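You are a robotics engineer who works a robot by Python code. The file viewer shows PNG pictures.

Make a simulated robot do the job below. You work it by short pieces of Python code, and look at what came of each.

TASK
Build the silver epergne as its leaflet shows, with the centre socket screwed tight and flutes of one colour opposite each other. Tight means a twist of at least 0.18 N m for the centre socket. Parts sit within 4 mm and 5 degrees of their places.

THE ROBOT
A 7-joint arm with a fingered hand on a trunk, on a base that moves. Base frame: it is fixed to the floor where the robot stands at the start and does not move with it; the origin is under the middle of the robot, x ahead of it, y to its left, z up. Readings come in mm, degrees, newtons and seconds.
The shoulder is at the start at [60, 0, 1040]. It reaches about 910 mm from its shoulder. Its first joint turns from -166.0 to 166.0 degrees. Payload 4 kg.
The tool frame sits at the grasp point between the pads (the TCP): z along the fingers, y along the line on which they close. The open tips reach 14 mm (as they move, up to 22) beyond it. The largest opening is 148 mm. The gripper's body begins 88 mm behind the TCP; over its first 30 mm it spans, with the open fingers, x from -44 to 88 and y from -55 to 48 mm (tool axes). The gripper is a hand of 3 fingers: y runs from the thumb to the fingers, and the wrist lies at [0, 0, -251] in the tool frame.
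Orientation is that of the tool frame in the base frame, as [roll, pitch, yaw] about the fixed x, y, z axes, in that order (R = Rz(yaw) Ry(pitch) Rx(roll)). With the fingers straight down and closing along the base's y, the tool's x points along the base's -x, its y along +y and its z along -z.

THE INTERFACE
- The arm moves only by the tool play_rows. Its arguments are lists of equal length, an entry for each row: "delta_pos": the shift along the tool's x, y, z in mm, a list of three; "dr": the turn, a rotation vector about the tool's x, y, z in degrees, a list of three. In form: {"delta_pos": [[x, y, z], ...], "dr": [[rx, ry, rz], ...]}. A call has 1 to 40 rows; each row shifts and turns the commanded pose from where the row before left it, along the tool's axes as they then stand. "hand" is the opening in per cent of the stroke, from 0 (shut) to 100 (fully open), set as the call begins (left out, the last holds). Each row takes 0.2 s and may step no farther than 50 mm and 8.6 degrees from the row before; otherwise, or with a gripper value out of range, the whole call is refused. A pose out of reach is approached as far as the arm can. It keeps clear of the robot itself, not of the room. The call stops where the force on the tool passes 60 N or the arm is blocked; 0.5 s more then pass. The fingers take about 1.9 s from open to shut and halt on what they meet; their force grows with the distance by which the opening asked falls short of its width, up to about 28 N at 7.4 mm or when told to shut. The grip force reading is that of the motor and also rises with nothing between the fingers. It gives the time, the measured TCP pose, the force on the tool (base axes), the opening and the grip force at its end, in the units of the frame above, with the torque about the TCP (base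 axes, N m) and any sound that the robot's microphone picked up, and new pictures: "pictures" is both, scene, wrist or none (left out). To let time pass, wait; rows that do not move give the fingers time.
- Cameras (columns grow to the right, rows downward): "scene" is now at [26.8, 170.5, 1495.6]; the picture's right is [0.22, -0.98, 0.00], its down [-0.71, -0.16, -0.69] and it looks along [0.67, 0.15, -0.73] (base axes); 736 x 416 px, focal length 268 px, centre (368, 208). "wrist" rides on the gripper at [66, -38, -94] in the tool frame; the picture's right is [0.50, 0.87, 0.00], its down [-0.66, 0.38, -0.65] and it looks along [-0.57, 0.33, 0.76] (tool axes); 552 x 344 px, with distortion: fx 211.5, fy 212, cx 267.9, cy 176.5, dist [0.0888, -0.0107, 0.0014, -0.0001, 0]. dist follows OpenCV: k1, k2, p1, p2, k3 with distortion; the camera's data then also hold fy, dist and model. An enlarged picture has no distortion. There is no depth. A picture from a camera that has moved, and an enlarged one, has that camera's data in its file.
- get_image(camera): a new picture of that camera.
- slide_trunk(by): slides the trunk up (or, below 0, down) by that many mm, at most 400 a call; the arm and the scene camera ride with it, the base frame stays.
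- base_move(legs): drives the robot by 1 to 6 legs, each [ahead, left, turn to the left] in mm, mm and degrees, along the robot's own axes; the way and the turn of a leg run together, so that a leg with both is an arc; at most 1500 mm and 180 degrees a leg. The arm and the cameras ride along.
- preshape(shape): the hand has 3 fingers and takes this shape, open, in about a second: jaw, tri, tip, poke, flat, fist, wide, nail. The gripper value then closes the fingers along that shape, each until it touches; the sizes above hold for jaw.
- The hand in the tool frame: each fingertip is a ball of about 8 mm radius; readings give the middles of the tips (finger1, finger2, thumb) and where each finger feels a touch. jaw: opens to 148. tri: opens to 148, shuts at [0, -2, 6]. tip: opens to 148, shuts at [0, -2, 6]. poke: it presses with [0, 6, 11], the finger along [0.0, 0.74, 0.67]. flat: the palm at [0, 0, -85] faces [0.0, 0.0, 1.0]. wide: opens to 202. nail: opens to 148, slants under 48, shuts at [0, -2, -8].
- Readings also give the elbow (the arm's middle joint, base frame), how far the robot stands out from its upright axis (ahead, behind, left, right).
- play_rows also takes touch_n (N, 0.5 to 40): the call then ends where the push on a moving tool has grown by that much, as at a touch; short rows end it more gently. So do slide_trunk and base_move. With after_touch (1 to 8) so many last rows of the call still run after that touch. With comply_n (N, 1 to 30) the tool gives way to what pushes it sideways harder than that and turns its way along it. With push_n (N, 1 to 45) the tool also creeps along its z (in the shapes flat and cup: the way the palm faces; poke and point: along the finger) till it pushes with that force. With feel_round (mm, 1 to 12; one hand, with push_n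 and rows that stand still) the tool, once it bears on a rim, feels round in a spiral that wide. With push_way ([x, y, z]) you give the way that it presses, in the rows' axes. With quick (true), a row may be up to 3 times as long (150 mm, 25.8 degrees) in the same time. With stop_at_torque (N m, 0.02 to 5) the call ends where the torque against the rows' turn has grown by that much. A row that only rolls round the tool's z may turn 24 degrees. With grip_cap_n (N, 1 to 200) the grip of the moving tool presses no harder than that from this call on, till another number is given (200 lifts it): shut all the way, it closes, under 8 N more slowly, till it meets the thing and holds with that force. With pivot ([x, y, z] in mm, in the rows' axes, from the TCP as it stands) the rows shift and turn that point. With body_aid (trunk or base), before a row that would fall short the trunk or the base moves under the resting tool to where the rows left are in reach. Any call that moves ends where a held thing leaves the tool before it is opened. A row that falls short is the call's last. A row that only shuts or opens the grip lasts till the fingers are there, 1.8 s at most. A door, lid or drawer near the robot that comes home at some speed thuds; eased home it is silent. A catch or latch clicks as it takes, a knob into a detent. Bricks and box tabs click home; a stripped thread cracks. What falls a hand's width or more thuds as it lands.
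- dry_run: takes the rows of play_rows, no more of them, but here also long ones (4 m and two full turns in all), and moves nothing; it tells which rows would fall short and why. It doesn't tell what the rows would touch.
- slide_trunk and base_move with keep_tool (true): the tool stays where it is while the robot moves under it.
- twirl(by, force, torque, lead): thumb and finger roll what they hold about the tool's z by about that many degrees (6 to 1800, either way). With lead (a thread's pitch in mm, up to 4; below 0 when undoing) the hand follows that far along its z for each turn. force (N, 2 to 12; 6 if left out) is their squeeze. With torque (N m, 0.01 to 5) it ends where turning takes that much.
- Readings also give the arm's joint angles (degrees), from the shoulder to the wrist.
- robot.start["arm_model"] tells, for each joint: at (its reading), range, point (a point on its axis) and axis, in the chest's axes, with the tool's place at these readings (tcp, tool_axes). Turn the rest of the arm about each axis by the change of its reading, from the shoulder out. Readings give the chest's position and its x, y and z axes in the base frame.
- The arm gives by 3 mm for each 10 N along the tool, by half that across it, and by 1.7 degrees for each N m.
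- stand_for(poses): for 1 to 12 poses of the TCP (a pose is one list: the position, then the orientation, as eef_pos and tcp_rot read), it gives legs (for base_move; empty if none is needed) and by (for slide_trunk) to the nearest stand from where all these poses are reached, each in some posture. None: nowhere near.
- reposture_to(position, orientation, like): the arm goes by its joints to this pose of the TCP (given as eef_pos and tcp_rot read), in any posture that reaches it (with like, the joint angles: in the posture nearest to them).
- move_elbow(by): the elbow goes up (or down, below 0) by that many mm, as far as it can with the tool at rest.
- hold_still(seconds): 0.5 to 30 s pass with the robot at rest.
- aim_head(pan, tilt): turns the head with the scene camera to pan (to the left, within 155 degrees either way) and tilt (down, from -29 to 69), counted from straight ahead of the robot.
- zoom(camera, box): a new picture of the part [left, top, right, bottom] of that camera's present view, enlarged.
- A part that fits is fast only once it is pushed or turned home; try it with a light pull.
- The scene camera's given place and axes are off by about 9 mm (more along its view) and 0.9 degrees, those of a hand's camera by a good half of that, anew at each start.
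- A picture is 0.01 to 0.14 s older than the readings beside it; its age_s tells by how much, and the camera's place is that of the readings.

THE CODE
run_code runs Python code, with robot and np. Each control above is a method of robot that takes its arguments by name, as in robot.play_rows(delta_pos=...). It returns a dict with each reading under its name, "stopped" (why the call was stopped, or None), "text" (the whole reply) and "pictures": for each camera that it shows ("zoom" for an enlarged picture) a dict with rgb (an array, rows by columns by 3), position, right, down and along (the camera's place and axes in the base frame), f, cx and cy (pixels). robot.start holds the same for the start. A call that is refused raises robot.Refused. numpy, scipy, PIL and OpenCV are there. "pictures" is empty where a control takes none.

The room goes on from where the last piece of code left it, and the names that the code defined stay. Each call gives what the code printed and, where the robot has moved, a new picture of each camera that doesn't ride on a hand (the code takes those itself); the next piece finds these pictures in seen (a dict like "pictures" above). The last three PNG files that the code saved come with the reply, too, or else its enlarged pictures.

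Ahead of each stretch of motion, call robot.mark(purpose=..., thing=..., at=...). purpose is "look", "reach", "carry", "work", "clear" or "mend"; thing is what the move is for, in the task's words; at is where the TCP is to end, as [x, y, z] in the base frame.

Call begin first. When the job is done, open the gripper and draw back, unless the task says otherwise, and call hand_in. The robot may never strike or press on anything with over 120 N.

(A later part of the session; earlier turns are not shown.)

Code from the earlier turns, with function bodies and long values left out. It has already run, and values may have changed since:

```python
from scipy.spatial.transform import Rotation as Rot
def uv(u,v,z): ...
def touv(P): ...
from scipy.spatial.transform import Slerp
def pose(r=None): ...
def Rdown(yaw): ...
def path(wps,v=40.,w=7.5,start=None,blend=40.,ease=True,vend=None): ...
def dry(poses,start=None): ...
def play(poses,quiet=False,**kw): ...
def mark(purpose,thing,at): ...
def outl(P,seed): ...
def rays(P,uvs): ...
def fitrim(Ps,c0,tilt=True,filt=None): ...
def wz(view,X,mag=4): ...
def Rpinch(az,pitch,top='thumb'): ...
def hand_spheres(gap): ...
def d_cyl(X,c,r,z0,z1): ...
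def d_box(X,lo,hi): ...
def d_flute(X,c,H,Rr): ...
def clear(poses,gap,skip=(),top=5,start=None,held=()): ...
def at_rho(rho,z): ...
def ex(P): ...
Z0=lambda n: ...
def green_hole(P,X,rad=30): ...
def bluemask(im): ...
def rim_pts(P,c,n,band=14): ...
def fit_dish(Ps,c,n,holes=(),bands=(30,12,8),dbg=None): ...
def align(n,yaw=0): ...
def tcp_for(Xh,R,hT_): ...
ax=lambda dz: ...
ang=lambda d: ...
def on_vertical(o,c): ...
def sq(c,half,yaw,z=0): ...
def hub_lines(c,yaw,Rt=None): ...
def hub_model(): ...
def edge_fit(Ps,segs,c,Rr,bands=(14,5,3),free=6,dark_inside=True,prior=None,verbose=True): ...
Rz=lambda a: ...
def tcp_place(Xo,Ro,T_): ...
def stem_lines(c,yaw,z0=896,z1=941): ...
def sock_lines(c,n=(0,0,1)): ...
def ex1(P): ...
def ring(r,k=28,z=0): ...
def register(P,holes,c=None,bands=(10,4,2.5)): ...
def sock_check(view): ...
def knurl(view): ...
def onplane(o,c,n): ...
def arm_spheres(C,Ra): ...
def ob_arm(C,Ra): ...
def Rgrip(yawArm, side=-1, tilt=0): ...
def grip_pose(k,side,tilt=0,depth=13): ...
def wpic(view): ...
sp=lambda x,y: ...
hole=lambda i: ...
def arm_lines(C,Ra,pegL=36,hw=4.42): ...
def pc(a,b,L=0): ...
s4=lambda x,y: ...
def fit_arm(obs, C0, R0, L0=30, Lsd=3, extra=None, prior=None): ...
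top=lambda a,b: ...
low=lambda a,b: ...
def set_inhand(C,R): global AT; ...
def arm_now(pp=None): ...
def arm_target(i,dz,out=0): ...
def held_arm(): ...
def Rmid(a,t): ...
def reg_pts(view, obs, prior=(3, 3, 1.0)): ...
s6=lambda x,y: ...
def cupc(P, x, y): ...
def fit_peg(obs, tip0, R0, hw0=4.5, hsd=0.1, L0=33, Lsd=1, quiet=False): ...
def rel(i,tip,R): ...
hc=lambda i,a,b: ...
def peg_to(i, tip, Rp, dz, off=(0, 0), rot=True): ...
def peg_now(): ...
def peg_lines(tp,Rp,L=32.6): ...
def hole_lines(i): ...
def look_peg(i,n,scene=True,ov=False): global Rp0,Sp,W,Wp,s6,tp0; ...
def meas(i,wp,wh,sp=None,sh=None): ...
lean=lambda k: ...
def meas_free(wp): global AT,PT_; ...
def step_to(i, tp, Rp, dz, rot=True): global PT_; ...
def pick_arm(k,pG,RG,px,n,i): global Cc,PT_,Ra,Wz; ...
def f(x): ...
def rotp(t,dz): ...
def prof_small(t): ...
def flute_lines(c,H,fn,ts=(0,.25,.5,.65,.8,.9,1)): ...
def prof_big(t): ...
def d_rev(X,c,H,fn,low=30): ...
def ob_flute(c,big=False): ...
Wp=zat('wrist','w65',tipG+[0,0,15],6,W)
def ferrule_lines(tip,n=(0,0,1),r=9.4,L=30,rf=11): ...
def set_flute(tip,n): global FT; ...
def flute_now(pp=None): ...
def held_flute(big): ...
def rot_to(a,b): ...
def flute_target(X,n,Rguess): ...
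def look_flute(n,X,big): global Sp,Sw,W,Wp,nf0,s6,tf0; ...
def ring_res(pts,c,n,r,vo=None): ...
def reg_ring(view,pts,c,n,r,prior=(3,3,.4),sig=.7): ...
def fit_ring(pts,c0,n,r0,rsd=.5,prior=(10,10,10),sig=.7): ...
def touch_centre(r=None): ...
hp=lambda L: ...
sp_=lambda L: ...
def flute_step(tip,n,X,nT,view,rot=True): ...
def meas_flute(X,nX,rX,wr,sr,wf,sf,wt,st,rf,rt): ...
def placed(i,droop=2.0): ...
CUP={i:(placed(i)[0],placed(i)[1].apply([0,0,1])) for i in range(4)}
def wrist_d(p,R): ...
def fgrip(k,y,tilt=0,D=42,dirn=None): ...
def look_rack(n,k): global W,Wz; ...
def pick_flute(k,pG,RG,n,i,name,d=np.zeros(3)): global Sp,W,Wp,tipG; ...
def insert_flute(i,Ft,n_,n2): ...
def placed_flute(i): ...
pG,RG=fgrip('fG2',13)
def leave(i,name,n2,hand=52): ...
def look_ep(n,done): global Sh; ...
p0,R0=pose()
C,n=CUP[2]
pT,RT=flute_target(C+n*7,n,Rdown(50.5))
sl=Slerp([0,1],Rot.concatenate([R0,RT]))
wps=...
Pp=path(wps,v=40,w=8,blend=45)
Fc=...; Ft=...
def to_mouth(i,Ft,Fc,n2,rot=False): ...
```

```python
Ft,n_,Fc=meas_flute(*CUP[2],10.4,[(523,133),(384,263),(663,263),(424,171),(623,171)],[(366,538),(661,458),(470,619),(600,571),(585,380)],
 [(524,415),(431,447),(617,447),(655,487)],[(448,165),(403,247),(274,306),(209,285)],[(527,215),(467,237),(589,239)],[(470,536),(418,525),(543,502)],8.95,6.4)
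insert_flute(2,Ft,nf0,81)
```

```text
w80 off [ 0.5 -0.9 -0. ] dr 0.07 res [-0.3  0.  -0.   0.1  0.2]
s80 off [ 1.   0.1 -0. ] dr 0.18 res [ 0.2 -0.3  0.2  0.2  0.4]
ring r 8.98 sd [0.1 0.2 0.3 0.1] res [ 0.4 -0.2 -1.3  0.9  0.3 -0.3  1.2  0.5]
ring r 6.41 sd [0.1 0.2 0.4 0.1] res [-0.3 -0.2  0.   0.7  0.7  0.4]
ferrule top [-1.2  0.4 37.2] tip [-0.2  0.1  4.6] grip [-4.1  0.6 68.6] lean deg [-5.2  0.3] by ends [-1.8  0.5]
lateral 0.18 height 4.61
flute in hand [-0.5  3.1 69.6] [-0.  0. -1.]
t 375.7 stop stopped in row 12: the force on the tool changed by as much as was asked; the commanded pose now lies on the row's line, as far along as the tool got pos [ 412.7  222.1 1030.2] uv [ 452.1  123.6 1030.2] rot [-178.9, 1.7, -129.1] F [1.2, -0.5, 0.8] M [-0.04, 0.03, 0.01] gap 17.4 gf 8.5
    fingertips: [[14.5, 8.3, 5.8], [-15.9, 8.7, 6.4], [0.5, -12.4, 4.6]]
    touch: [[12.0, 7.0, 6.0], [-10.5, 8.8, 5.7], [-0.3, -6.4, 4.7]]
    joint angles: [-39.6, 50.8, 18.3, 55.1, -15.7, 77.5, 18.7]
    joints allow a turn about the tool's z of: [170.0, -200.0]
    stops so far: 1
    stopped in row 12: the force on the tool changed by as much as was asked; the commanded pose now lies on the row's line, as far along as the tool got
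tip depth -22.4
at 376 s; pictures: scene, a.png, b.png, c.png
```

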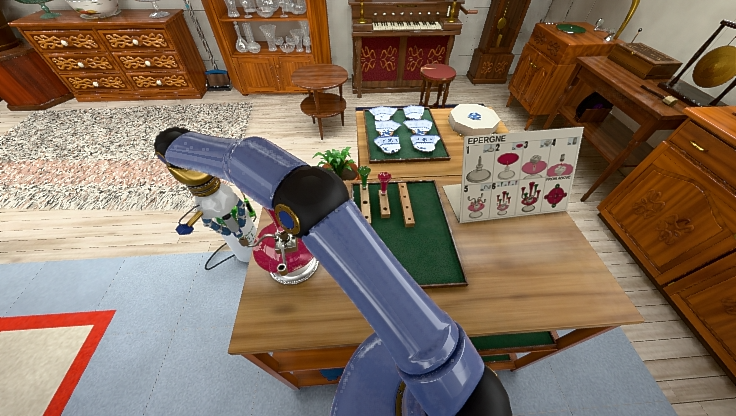

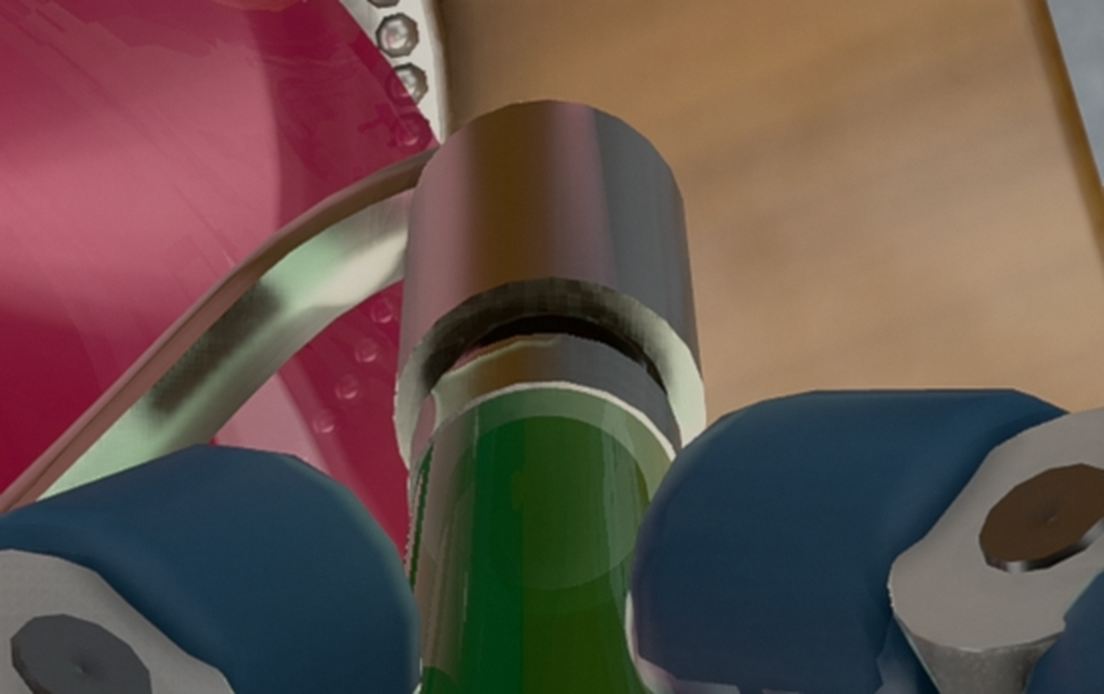

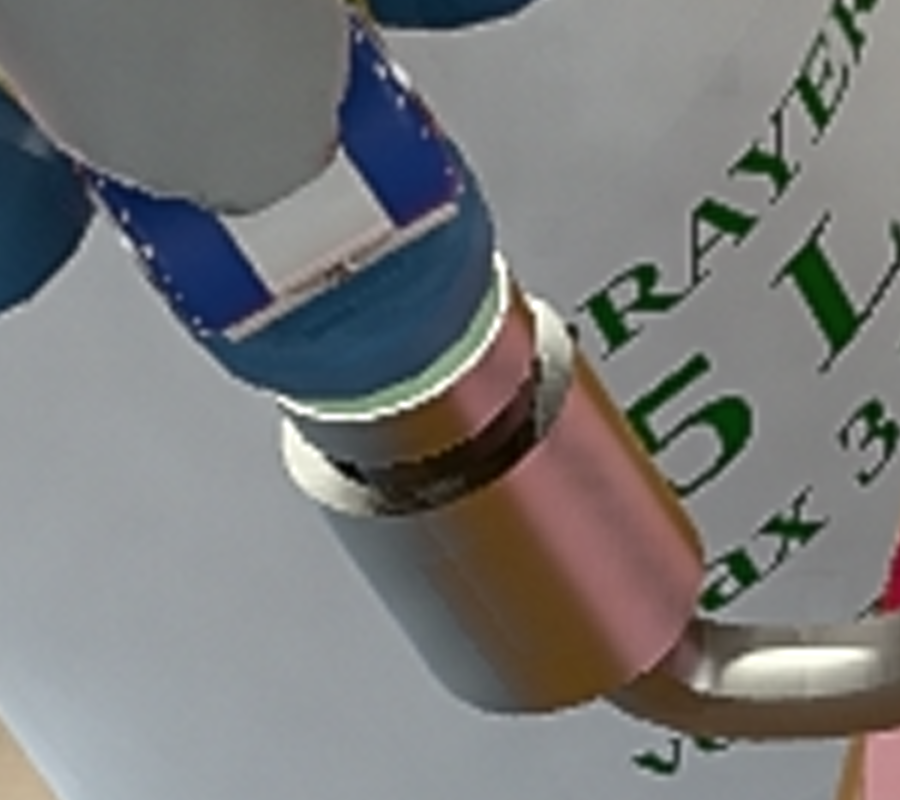

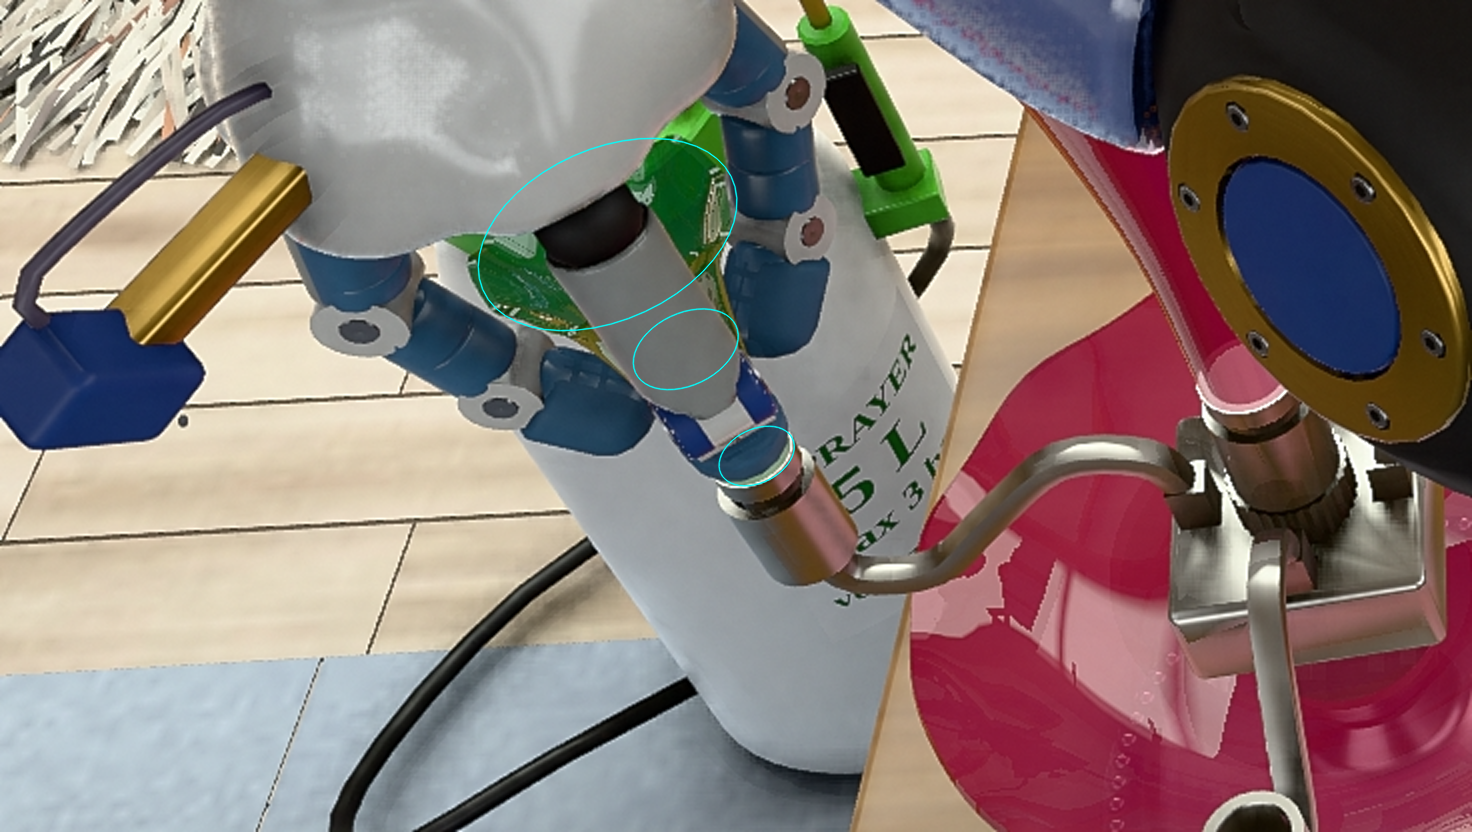

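```python
placed_flute(2)
p0,R0=pose(); n=CUP[2][1]; pG,RG=fgrip('fR2',75,4); sl=Slerp([0,1],Rot.concatenate([R0,RG]))
up=[(p0+n*z,R0) for z in(10,34,58,74)]
wps=[(uv(450,45,1110),R0),(uv(570,-10,1108),sl(.15)),(uv(725,70,1090),sl(.4)),(pG+[0,0,105]+uv(-15,-50,0),RG),(pG+[0,0,80]+uv(0,-4,0),RG),(pG+[0,0,60],RG)]
Pp=up+path(wps,v=44,w=8,blend=45,start=up[-1]); print(len(Pp),dry(Pp+[(pG,RG)])[:100]); clear(Pp+[(pG+[0,0,z],RG) for z in(45,30,15,0)],76,top=6)
```

```text
24 every row is in reach
fingertips at the last pose, as now bent (base frame): [[744.0, 563.0, 897.0],
clear [((11.6, 'f2', 3), 'p2'), ((12.4, 'f2', 26), 'fR2'), ((29.4, 'f2', 8), 'big'), ((32.5, 'f1', 26), 'fG1'), ((43.6, 'f1', 28), 'rack1'), ((45.0, 'th', 28), 'rackA')]
at 376 s; pictures: scene
```

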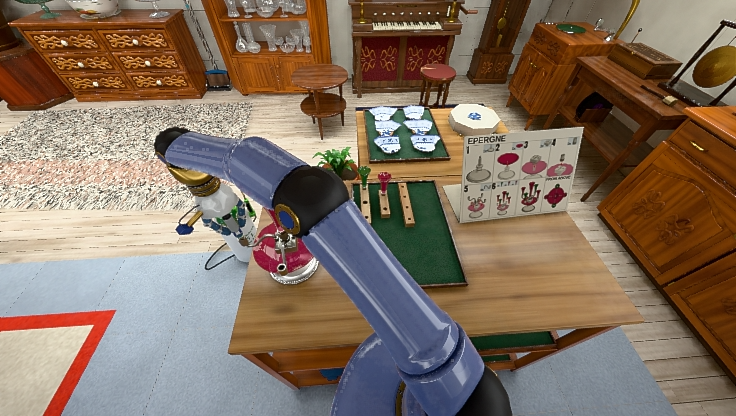

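```python
up=leave(2,'green flute',82)
wps[0]=(uv(446,42,1110),pose()[1]); wps[1]=(uv(570,-15,1108),sl(.15))
mark('reach','small red flute',pG)
r=play(up+path(wps,v=44,w=8,blend=45,start=up[-1])); look_rack(82,'fR2'); look_ep(82,[1,2])
```

```text
gap 75.8 [-0.2, 0.2, 0.5]
t 383.1 stop None pos [756.1 574.5 964.2] uv [866.  389.7 964.2] rot [177.9, 3.3, -105.1] F [0.0, -0.1, -0.2] M [0.0, 0.0, 0.01] gap 76.0 gf 0.0
    fingertips: [[38.9, 22.5, 6.2], [-40.4, 23.5, 6.1], [0.3, -46.3, 5.9]]
    joint angles: [1.1, 65.1, 8.7, 37.4, -8.2, 73.9, -56.3]
    joints allow a turn about the tool's z of: [240.0, -120.0]
    stops so far: 1
at 383 s; pictures: scene, a.png, b.png
```

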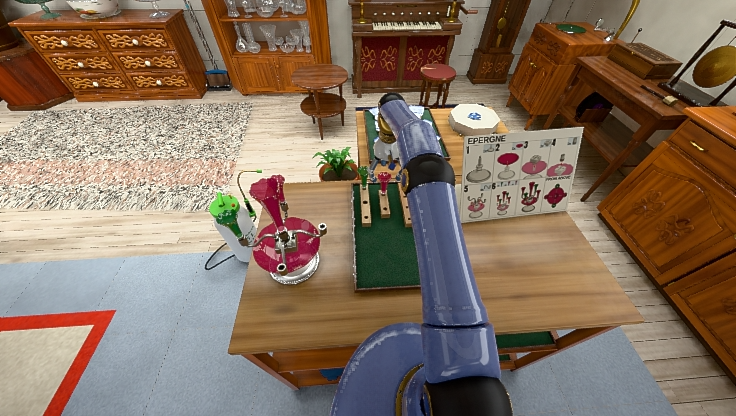

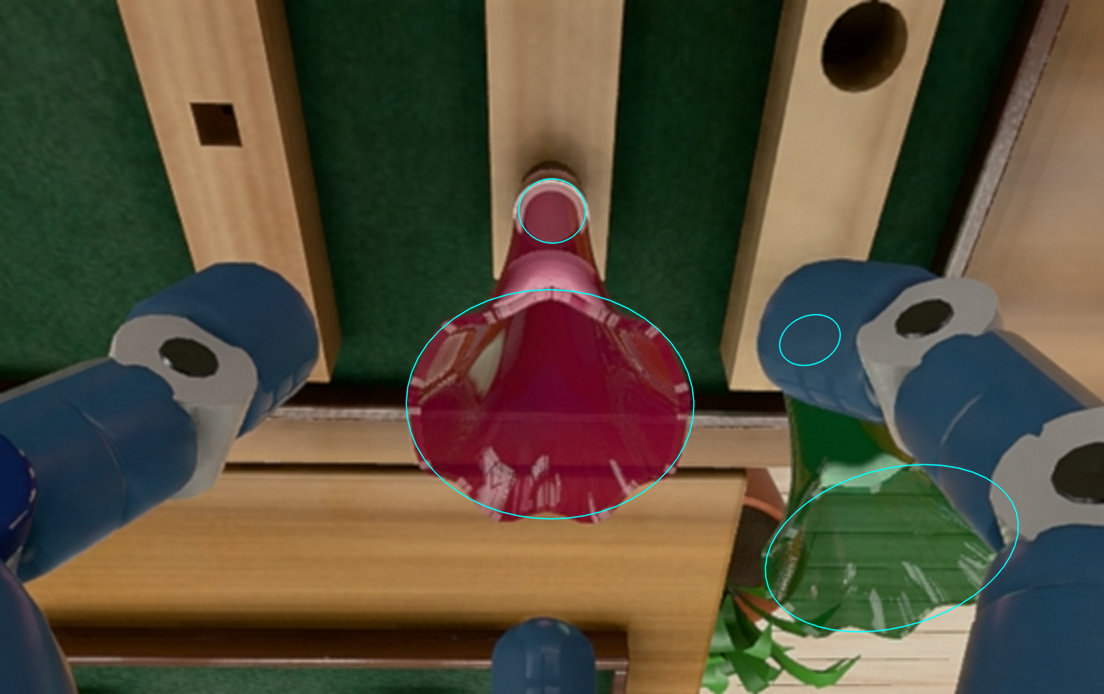

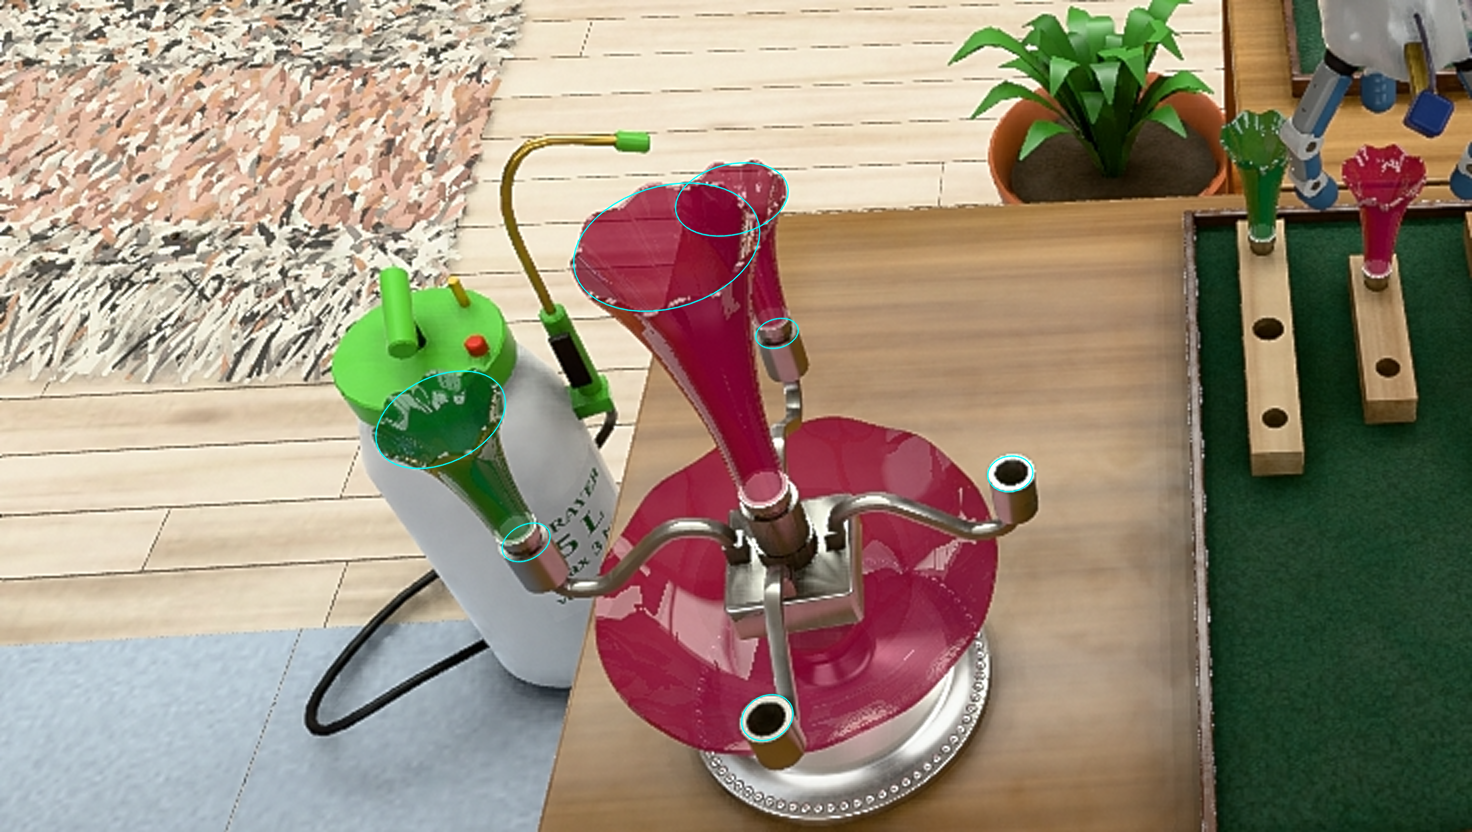

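```python
pick_flute('fR2',pG,RG,83,3,'small red flute')
p0,R0=pose(); C,n=CUP[3]
pT,RT=flute_target(C+n*7,n,Rz(-50)*R0); print(touv(pT),wrist_d(pT,RT)); sl=Slerp([0,1],Rot.concatenate([R0,RT]))
wps=[(uv(850,330,1010),R0),(uv(730,90,1085),sl(.6)),(pT+[0,0,16]+uv(12,-3,0),RT),(pT,RT)]
Pp=path(wps,v=40,w=8,blend=45); print(len(Pp),dry(Pp+[(pT-n*30,RT),(pT+n*45,RT)])[:200]); clear(Pp,19,held=held_flute(False),top=6)
clear([(pT+n*z,RT) for z in(-15,0,20,45)],76,start=(pT-n*29,RT),top=3)
```

```text
None [-0.6  1.  -0.2]
t 389.5 stop None pos [754.8 576.1 904.2] uv [865.  391.5 904.2] rot [177.9, 3.3, -105.1] F [0.4, 0.2, 0.7] M [-0.02, -0.05, 0.0] gap 20.6 gf 9.5
    mean force: [0.14, -0.08, 0.11]
    fingertips: [[12.7, 8.0, 4.9], [-15.4, 8.9, 5.5], [1.2, -18.2, 5.4]]
    touch: [[8.6, 6.1, 5.0], [-11.6, 4.7, 5.3], [-0.3, -11.4, 4.3]]
    joint angles: [1.0, 69.0, 8.4, 40.4, -8.5, 67.0, -55.9]
    joints allow a turn about the tool's z of: [240.0, -120.0]
    stops so far: 1
flute in hand [ 2.3 -3.8 74.1] [-0.1  0.  -1. ]
t 391.4 stop None pos [755.3 576.6 949.3] uv [865.6 391.9 949.3] rot [177.8, 3.5, -105.3] F [-1.0, 0.3, -0.7] M [0.0, 0.02, 0.01] gap 20.7 gf 8.9
    fingertips: [[12.7, 8.0, 4.9], [-15.1, 8.9, 6.2], [1.2, -18.2, 5.4]]
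    touch: [[8.3, 6.2, 4.8], [-10.7, 5.5, 5.1], [-1.3, -11.4, 4.7]]
    joint angles: [1.0, 66.0, 8.6, 38.5, -8.2, 71.8, -56.1]
    joints allow a turn about the tool's z of: [240.0, -120.0]
    stops so far: 1
[ 572.    30.1 1064.2] 477.5486527863607
16 every row is in reach
fingertips at the last pose, as now bent (base frame): [[538.0, 157.0, 1103.0], [563.0, 169.0, 1103.0], [561.0, 139.0, 1101.0]]
clear [((3.7, 'peg', 16), 'armP3'), ((30.0, 'peg', 1), 'rack2'), ((37.3, 'f1', 1), 'fG1'), ((46.0, 'f1', 13), 'big'), ((50.5, 'peg', 1), 'trayfloor'), ((58.5, 'peg', 1), 'rack1')]
clear [((44.4, 'palm', 1), 'big'), ((50.8, 'th', 1), 'armP3'), ((65.3, 'f1', 1), 'p2')]
at 391 s; pictures: scene, a.png, b.png
```

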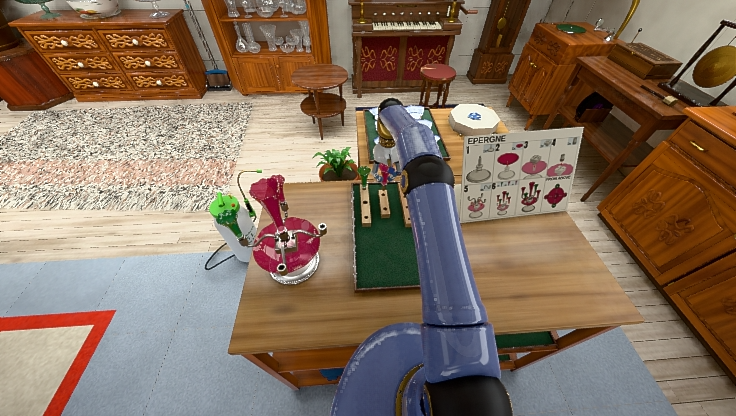

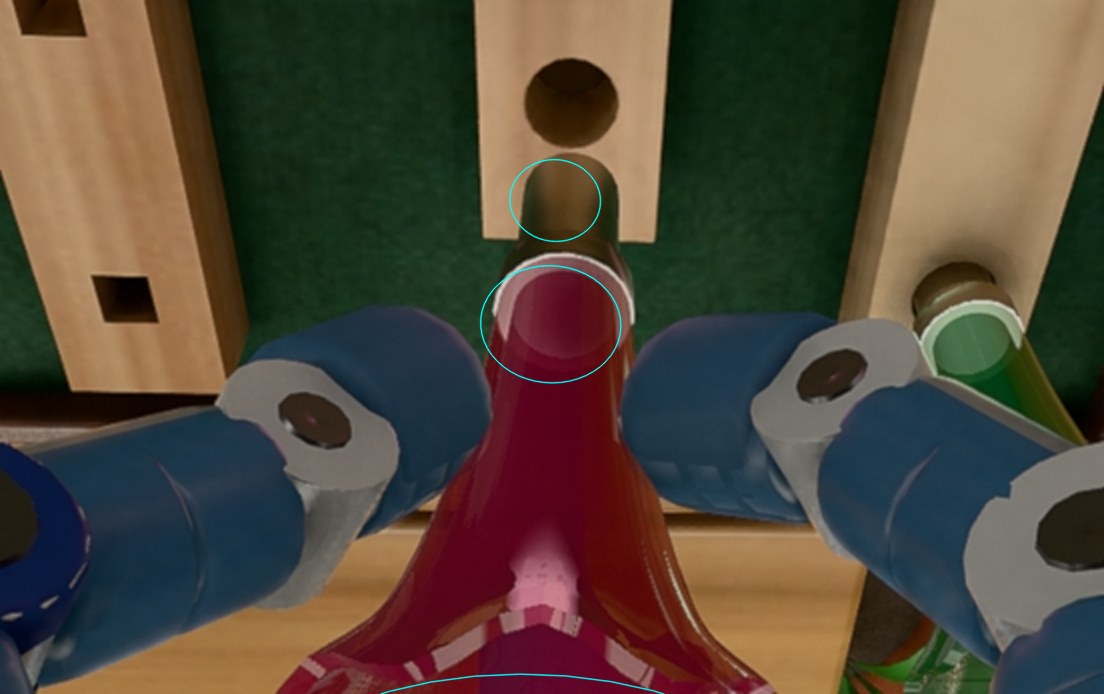

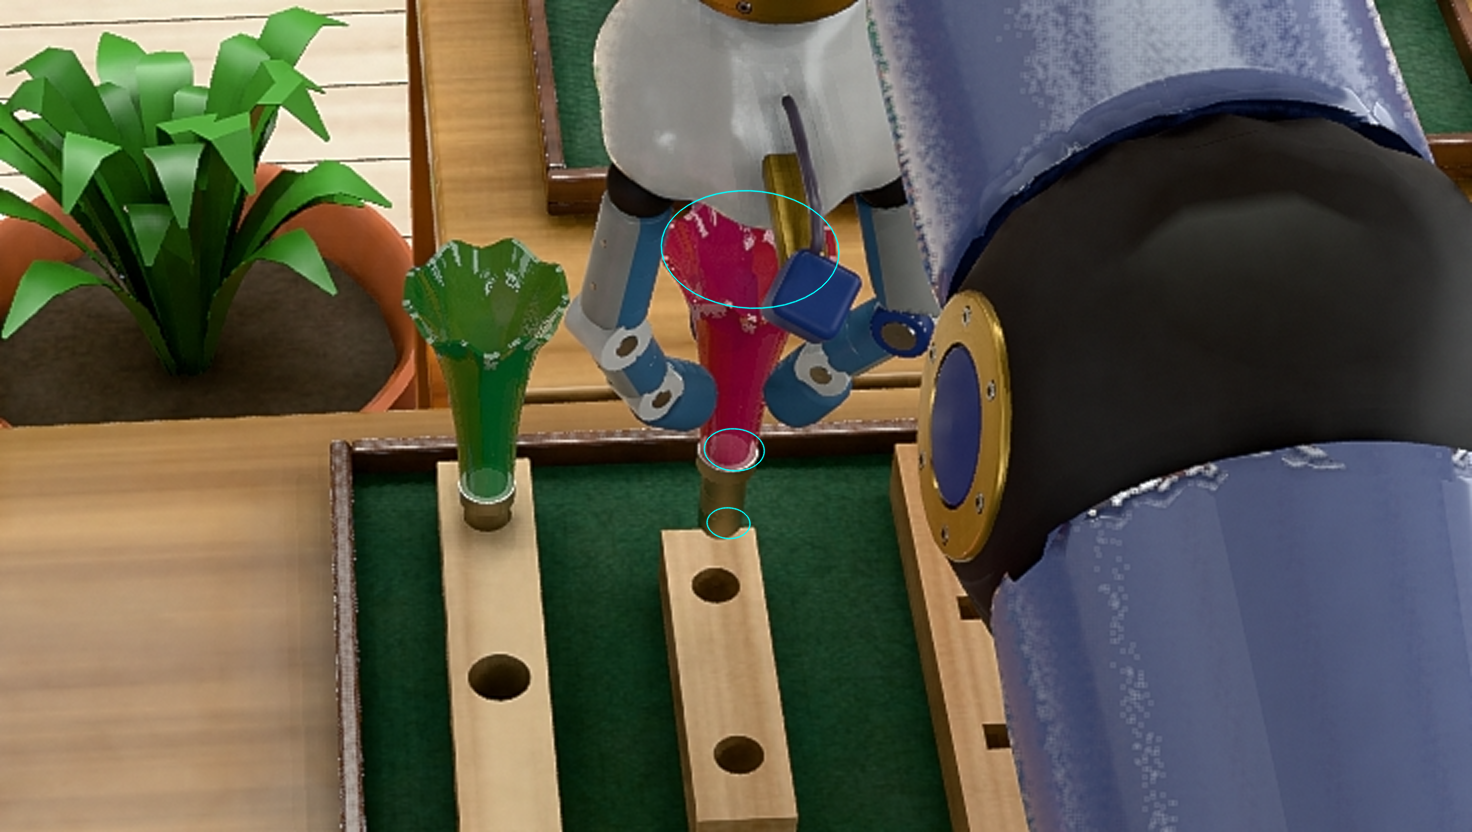

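```python
t_,n0=flute_now(); set_flute(t_+uv(-2,-.3,0),n0+uv(.02,0,0))
pT,RT=flute_target(C+n*7,n,Rz(-50)*R0); sl=Slerp([0,1],Rot.concatenate([R0,RT]))
wps=[(uv(850,330,1010),R0),(uv(730,90,1085),sl(.6)),(pT+[0,0,16]+uv(12,-3,0),RT),(pT,RT)]
r=play(path(wps,v=40,w=8,blend=45)); look_flute(84,C,False)
```

```text
flute in hand [ 3.5 -2.2 74.1] [-0.1  0.  -1. ]
t 395.2 stop None pos [ 553.3  154.  1061.4] uv [ 573.8   25.6 1061.4] rot [176.7, 4.0, -155.3] F [0.6, -0.7, -0.6] M [0.0, 0.02, -0.02] gap 20.3 gf 9.0
    fingertips: [[12.7, 8.0, 4.9], [-15.2, 9.2, 5.3], [1.2, -18.2, 5.4]]
    touch: [[7.9, 4.4, 5.4], [-10.6, 4.7, 5.3], [-0.8, -11.2, 5.2]]
    joint angles: [-38.4, 19.5, 13.7, 101.7, -11.2, 60.0, 46.5]
    joints allow a turn about the tool's z of: [140.0, -260.0]
    stops so far: 1
at 395 s; pictures: scene, a.png, b.png, c.png
```

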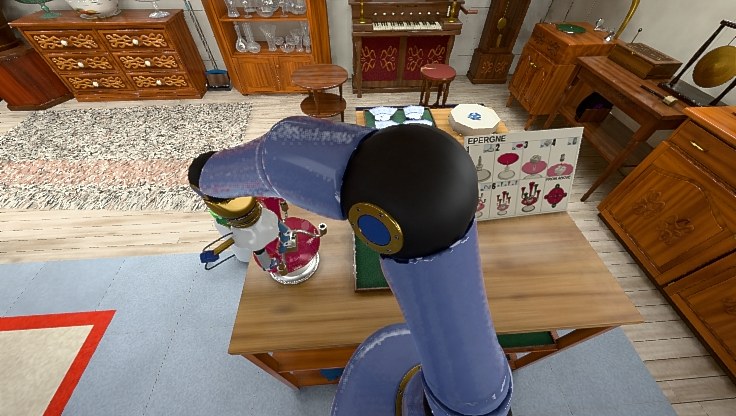

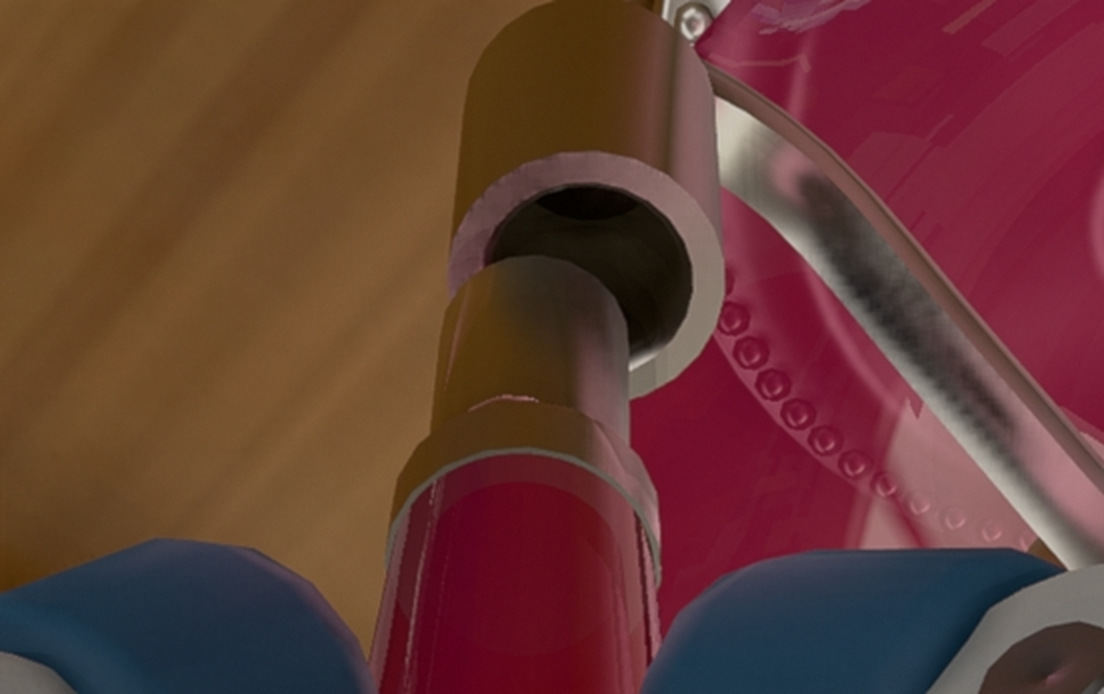

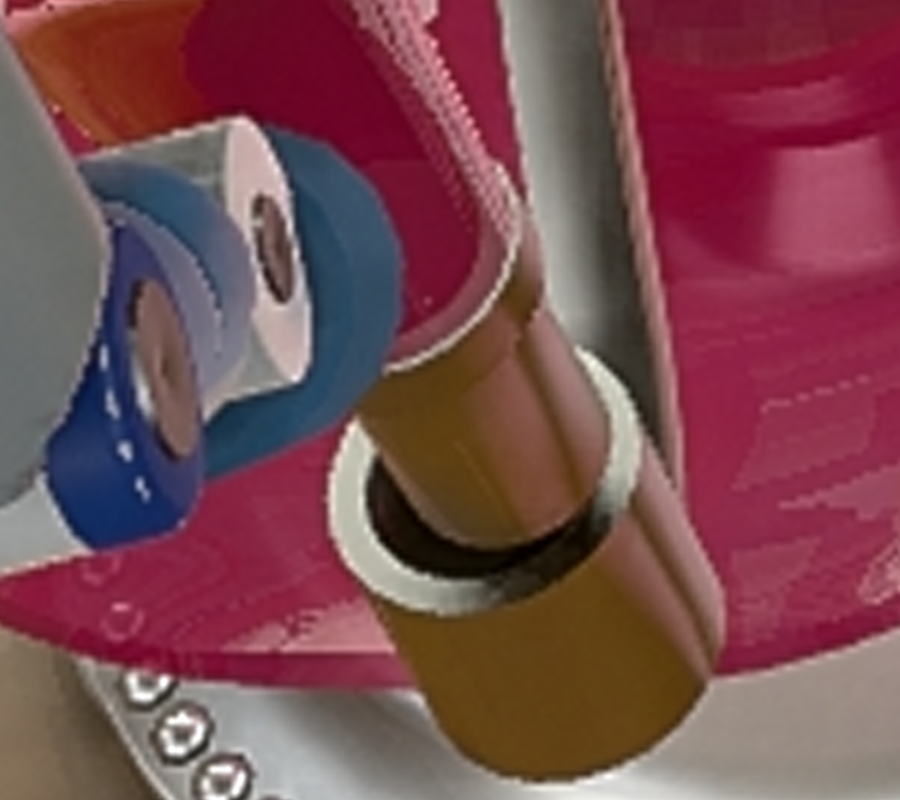

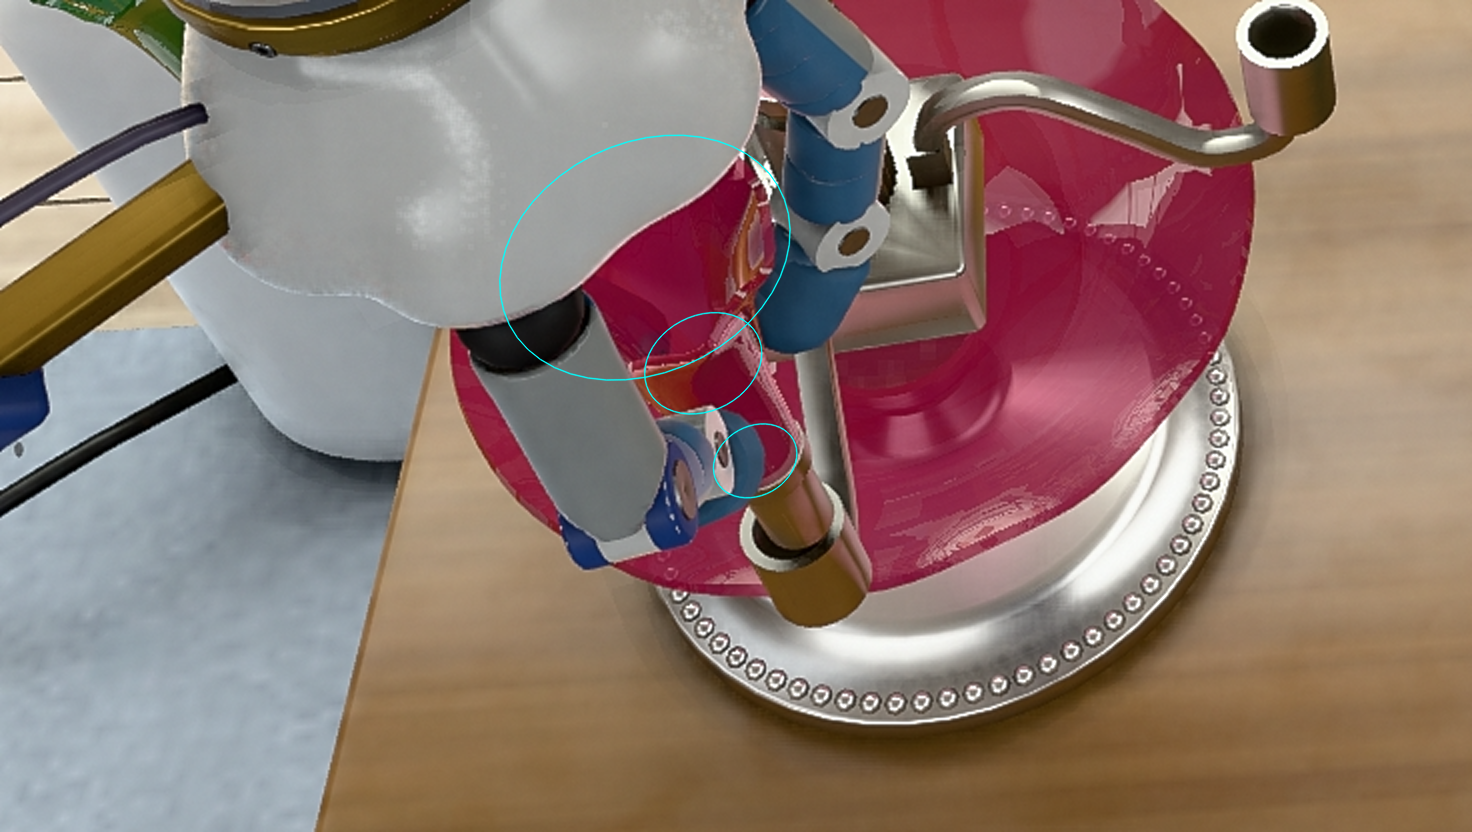

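```python
Ft,n_,Fc=meas_flute(*CUP[3],10.4,[(587,151),(448,278),(725,280),(490,187),(686,187),(675,378)],[(327,505),(643,445),(455,614),(580,565),(605,365)],
 [(523,447),(430,479),(616,479),(386,565),(661,565)],[(523,228),(480,322),(395,373)],[(533,255),(473,277),(594,278)],[(500,549),(440,533),(572,515)],8.95,6.4)
print('cup lean',np.degrees(touv(CUP[3][1])[:2]).round(1),'pred lean',np.degrees(touv(nf0)[:2]).round(1))
```

```text
w84 off [-1.9 -0.1 -0. ] dr 0.15 res [-0.3  0.3 -0.9 -0.3  1.   0.4]
s84 off [0.1 0.9 0. ] dr 0.11 res [ 0.2  0.4  0.2 -0.1 -0.3]
ring r 9.0 sd [0.1 0.1 0.3 0.1] res [ 0.6 -1.2  0.4  0.8 -0.1 -0.1 -0.   0.6]
ring r 6.43 sd [0.1 0.2 0.4 0.1] res [-0.5 -0.   0.2  0.4  0.7  0.1]
ferrule top [ 2.7 -4.  37.2] tip [ 3.6 -2.3  5.8] grip [ 0.3 -7.3 73.2] lean deg [-3.8 -5.2] by ends [-1.6 -3. ]
cup lean [ 0.3 -2. ] pred lean [ 0.3 -2.2]
at 395 s; pictures: none, as the robot has not moved
```

```python
to_mouth(3,Ft,Fc,85,rot=True)
```

```text
lean used [-0.6 -2.6]
flute in hand [-1.2 -1.  72.8] [-0.  0. -1.]
t 395.8 stop None pos [ 550.   157.2 1058.9] uv [ 571.3   29.4 1058.9] rot [177.3, 3.0, -155.3] F [-0.3, -0.2, -1.3] M [0.02, 0.0, -0.01] gap 20.5 gf 9.2
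    fingertips: [[12.7, 8.0, 4.9], [-14.5, 8.9, 5.1], [1.2, -18.2, 5.4]]
    touch: [[7.8, 5.1, 4.7], [-10.2, 4.8, 4.9], [-1.4, -11.4, 4.8]]
    joint angles: [-37.5, 20.1, 13.8, 101.1, -10.1, 59.4, 45.2]
    joints allow a turn about the tool's z of: [140.0, -260.0]
    stops so far: 1
[ 571.4   28.6 1058.7]
at 396 s; pictures: scene, a.png, b.png, c.png
```

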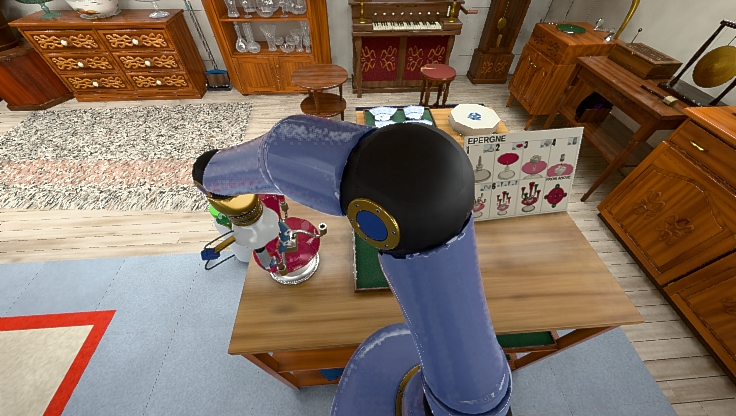

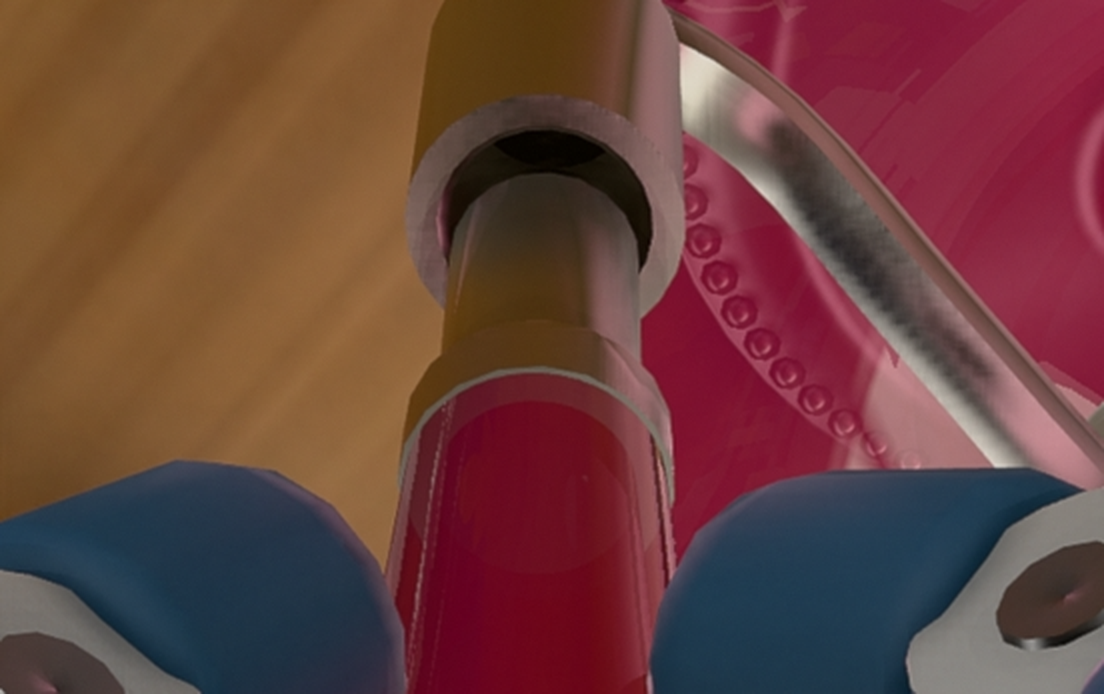

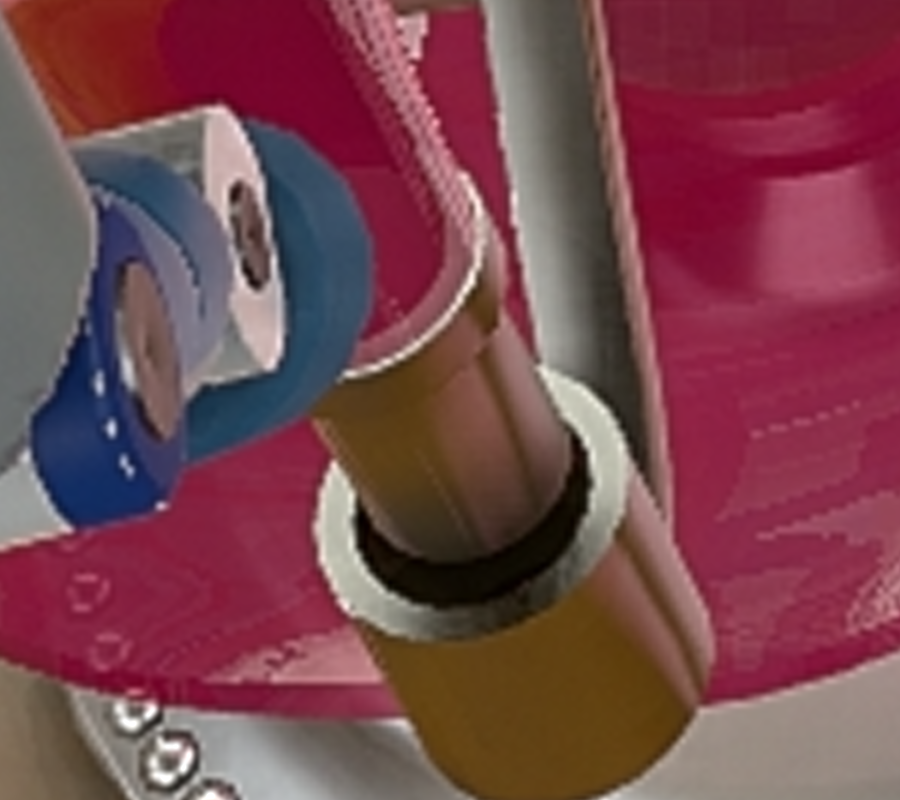

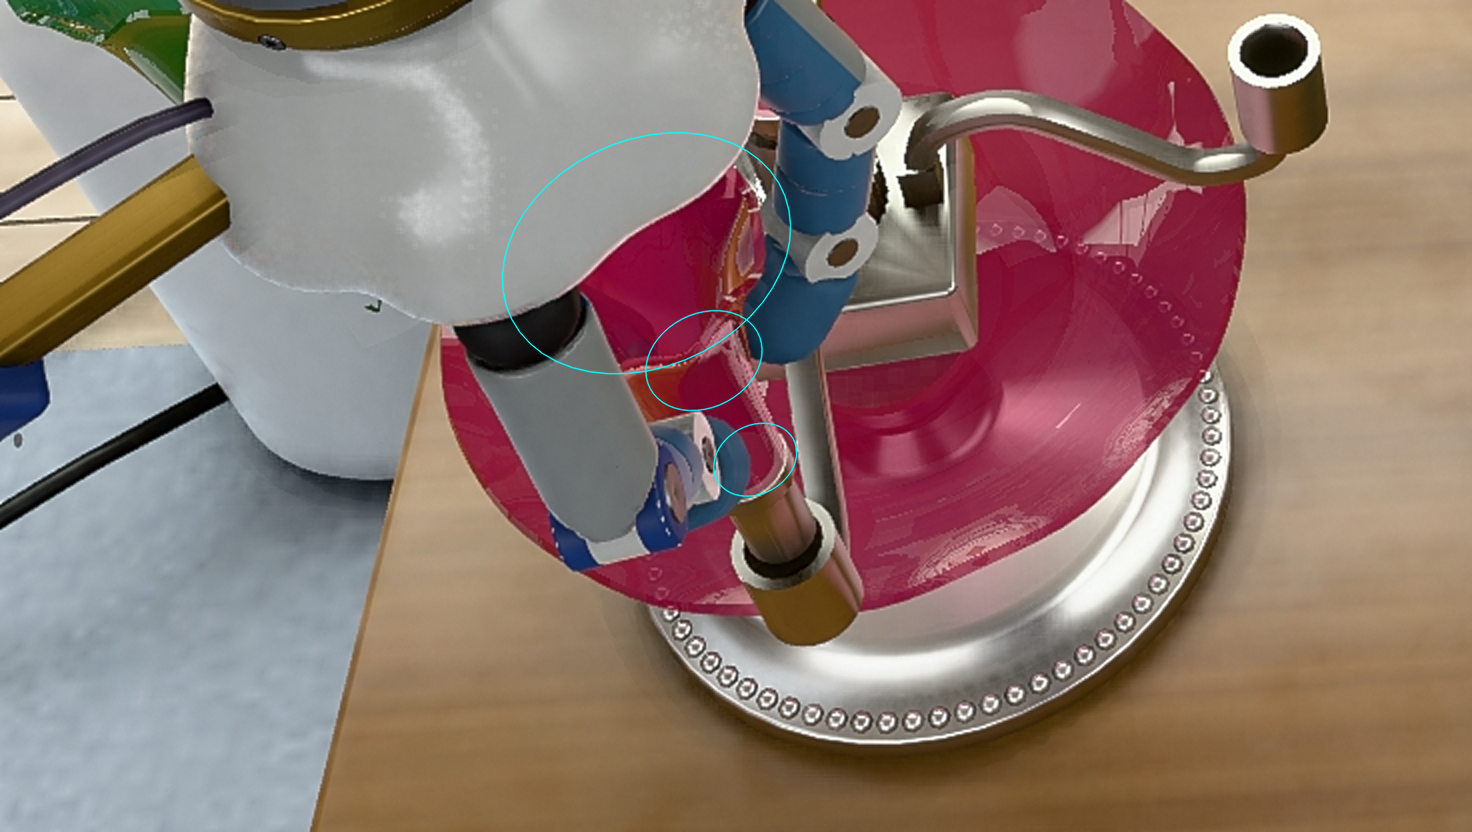

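```python
Ft,n_,Fc=meas_flute(*CUP[3],10.45,[(546,95),(406,222),(686,224),(448,131),(646,131)],[(313,533),(629,473),(441,642),(566,593),(591,393)],
 [(536,367),(443,399),(629,399),(399,485),(674,485)],[(486,235),(442,329),(357,380)],[(545,173),(485,195),(606,196)],[(462,562),(402,546),(534,528)],8.98,6.42)
insert_flute(3,Ft,nf0,86)
```

```text
w85 off [-0.8  0.7 -0. ] dr -0.01 res [-0.6  0.6 -0.9 -0.6  1.5]
s85 off [0.3 0.8 0. ] dr 0.06 res [ 0.1  0.4  0.1 -0.2 -0.3]
ring r 8.93 sd [0.1 0.1 0.3 0.1] res [ 0.5 -1.   0.3  0.3 -0.5 -0.1 -0.3  0.6]
ring r 6.43 sd [0.1 0.2 0.4 0.1] res [-0.2  0.1  0.1  0.1  0.2 -0. ]
ferrule top [ 0.1 -0.8 34.3] tip [0.7 0.5 2.6] grip [-1.6 -3.  70.8] lean deg [-2.7 -3.5] by ends [-1.  -2.3]
lateral 0.88 height 2.6
flute in hand [-0.6 -1.8 73.4] [-0.  0. -1.]
t 398.8 stop stopped in row 12: the force on the tool changed by as much as was asked; the commanded pose now lies on the row's line, as far along as the tool got pos [ 549.3  158.6 1034.6] uv [ 570.9   31.  1034.6] rot [177.4, 3.1, -155.2] F [0.6, -0.1, 0.8] M [0.0, -0.03, 0.01] gap 21.1 gf 9.0
    fingertips: [[12.7, 8.0, 4.9], [-14.5, 8.9, 5.1], [1.2, -18.2, 5.4]]
    touch: [[7.7, 5.5, 5.3], [-11.2, 5.2, 4.8], [-1.0, -12.3, 4.8]]
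    joint angles: [-37.8, 22.2, 13.5, 103.0, -11.0, 55.6, 46.0]
    joints allow a turn about the tool's z of: [180.0, -260.0]
    stops so far: 1
    stopped in row 12: the force on the tool changed by as much as was asked; the commanded pose now lies on the row's line, as far along as the tool got
tip depth -21.7
at 399 s; pictures: scene, a.png, b.png, c.png
```

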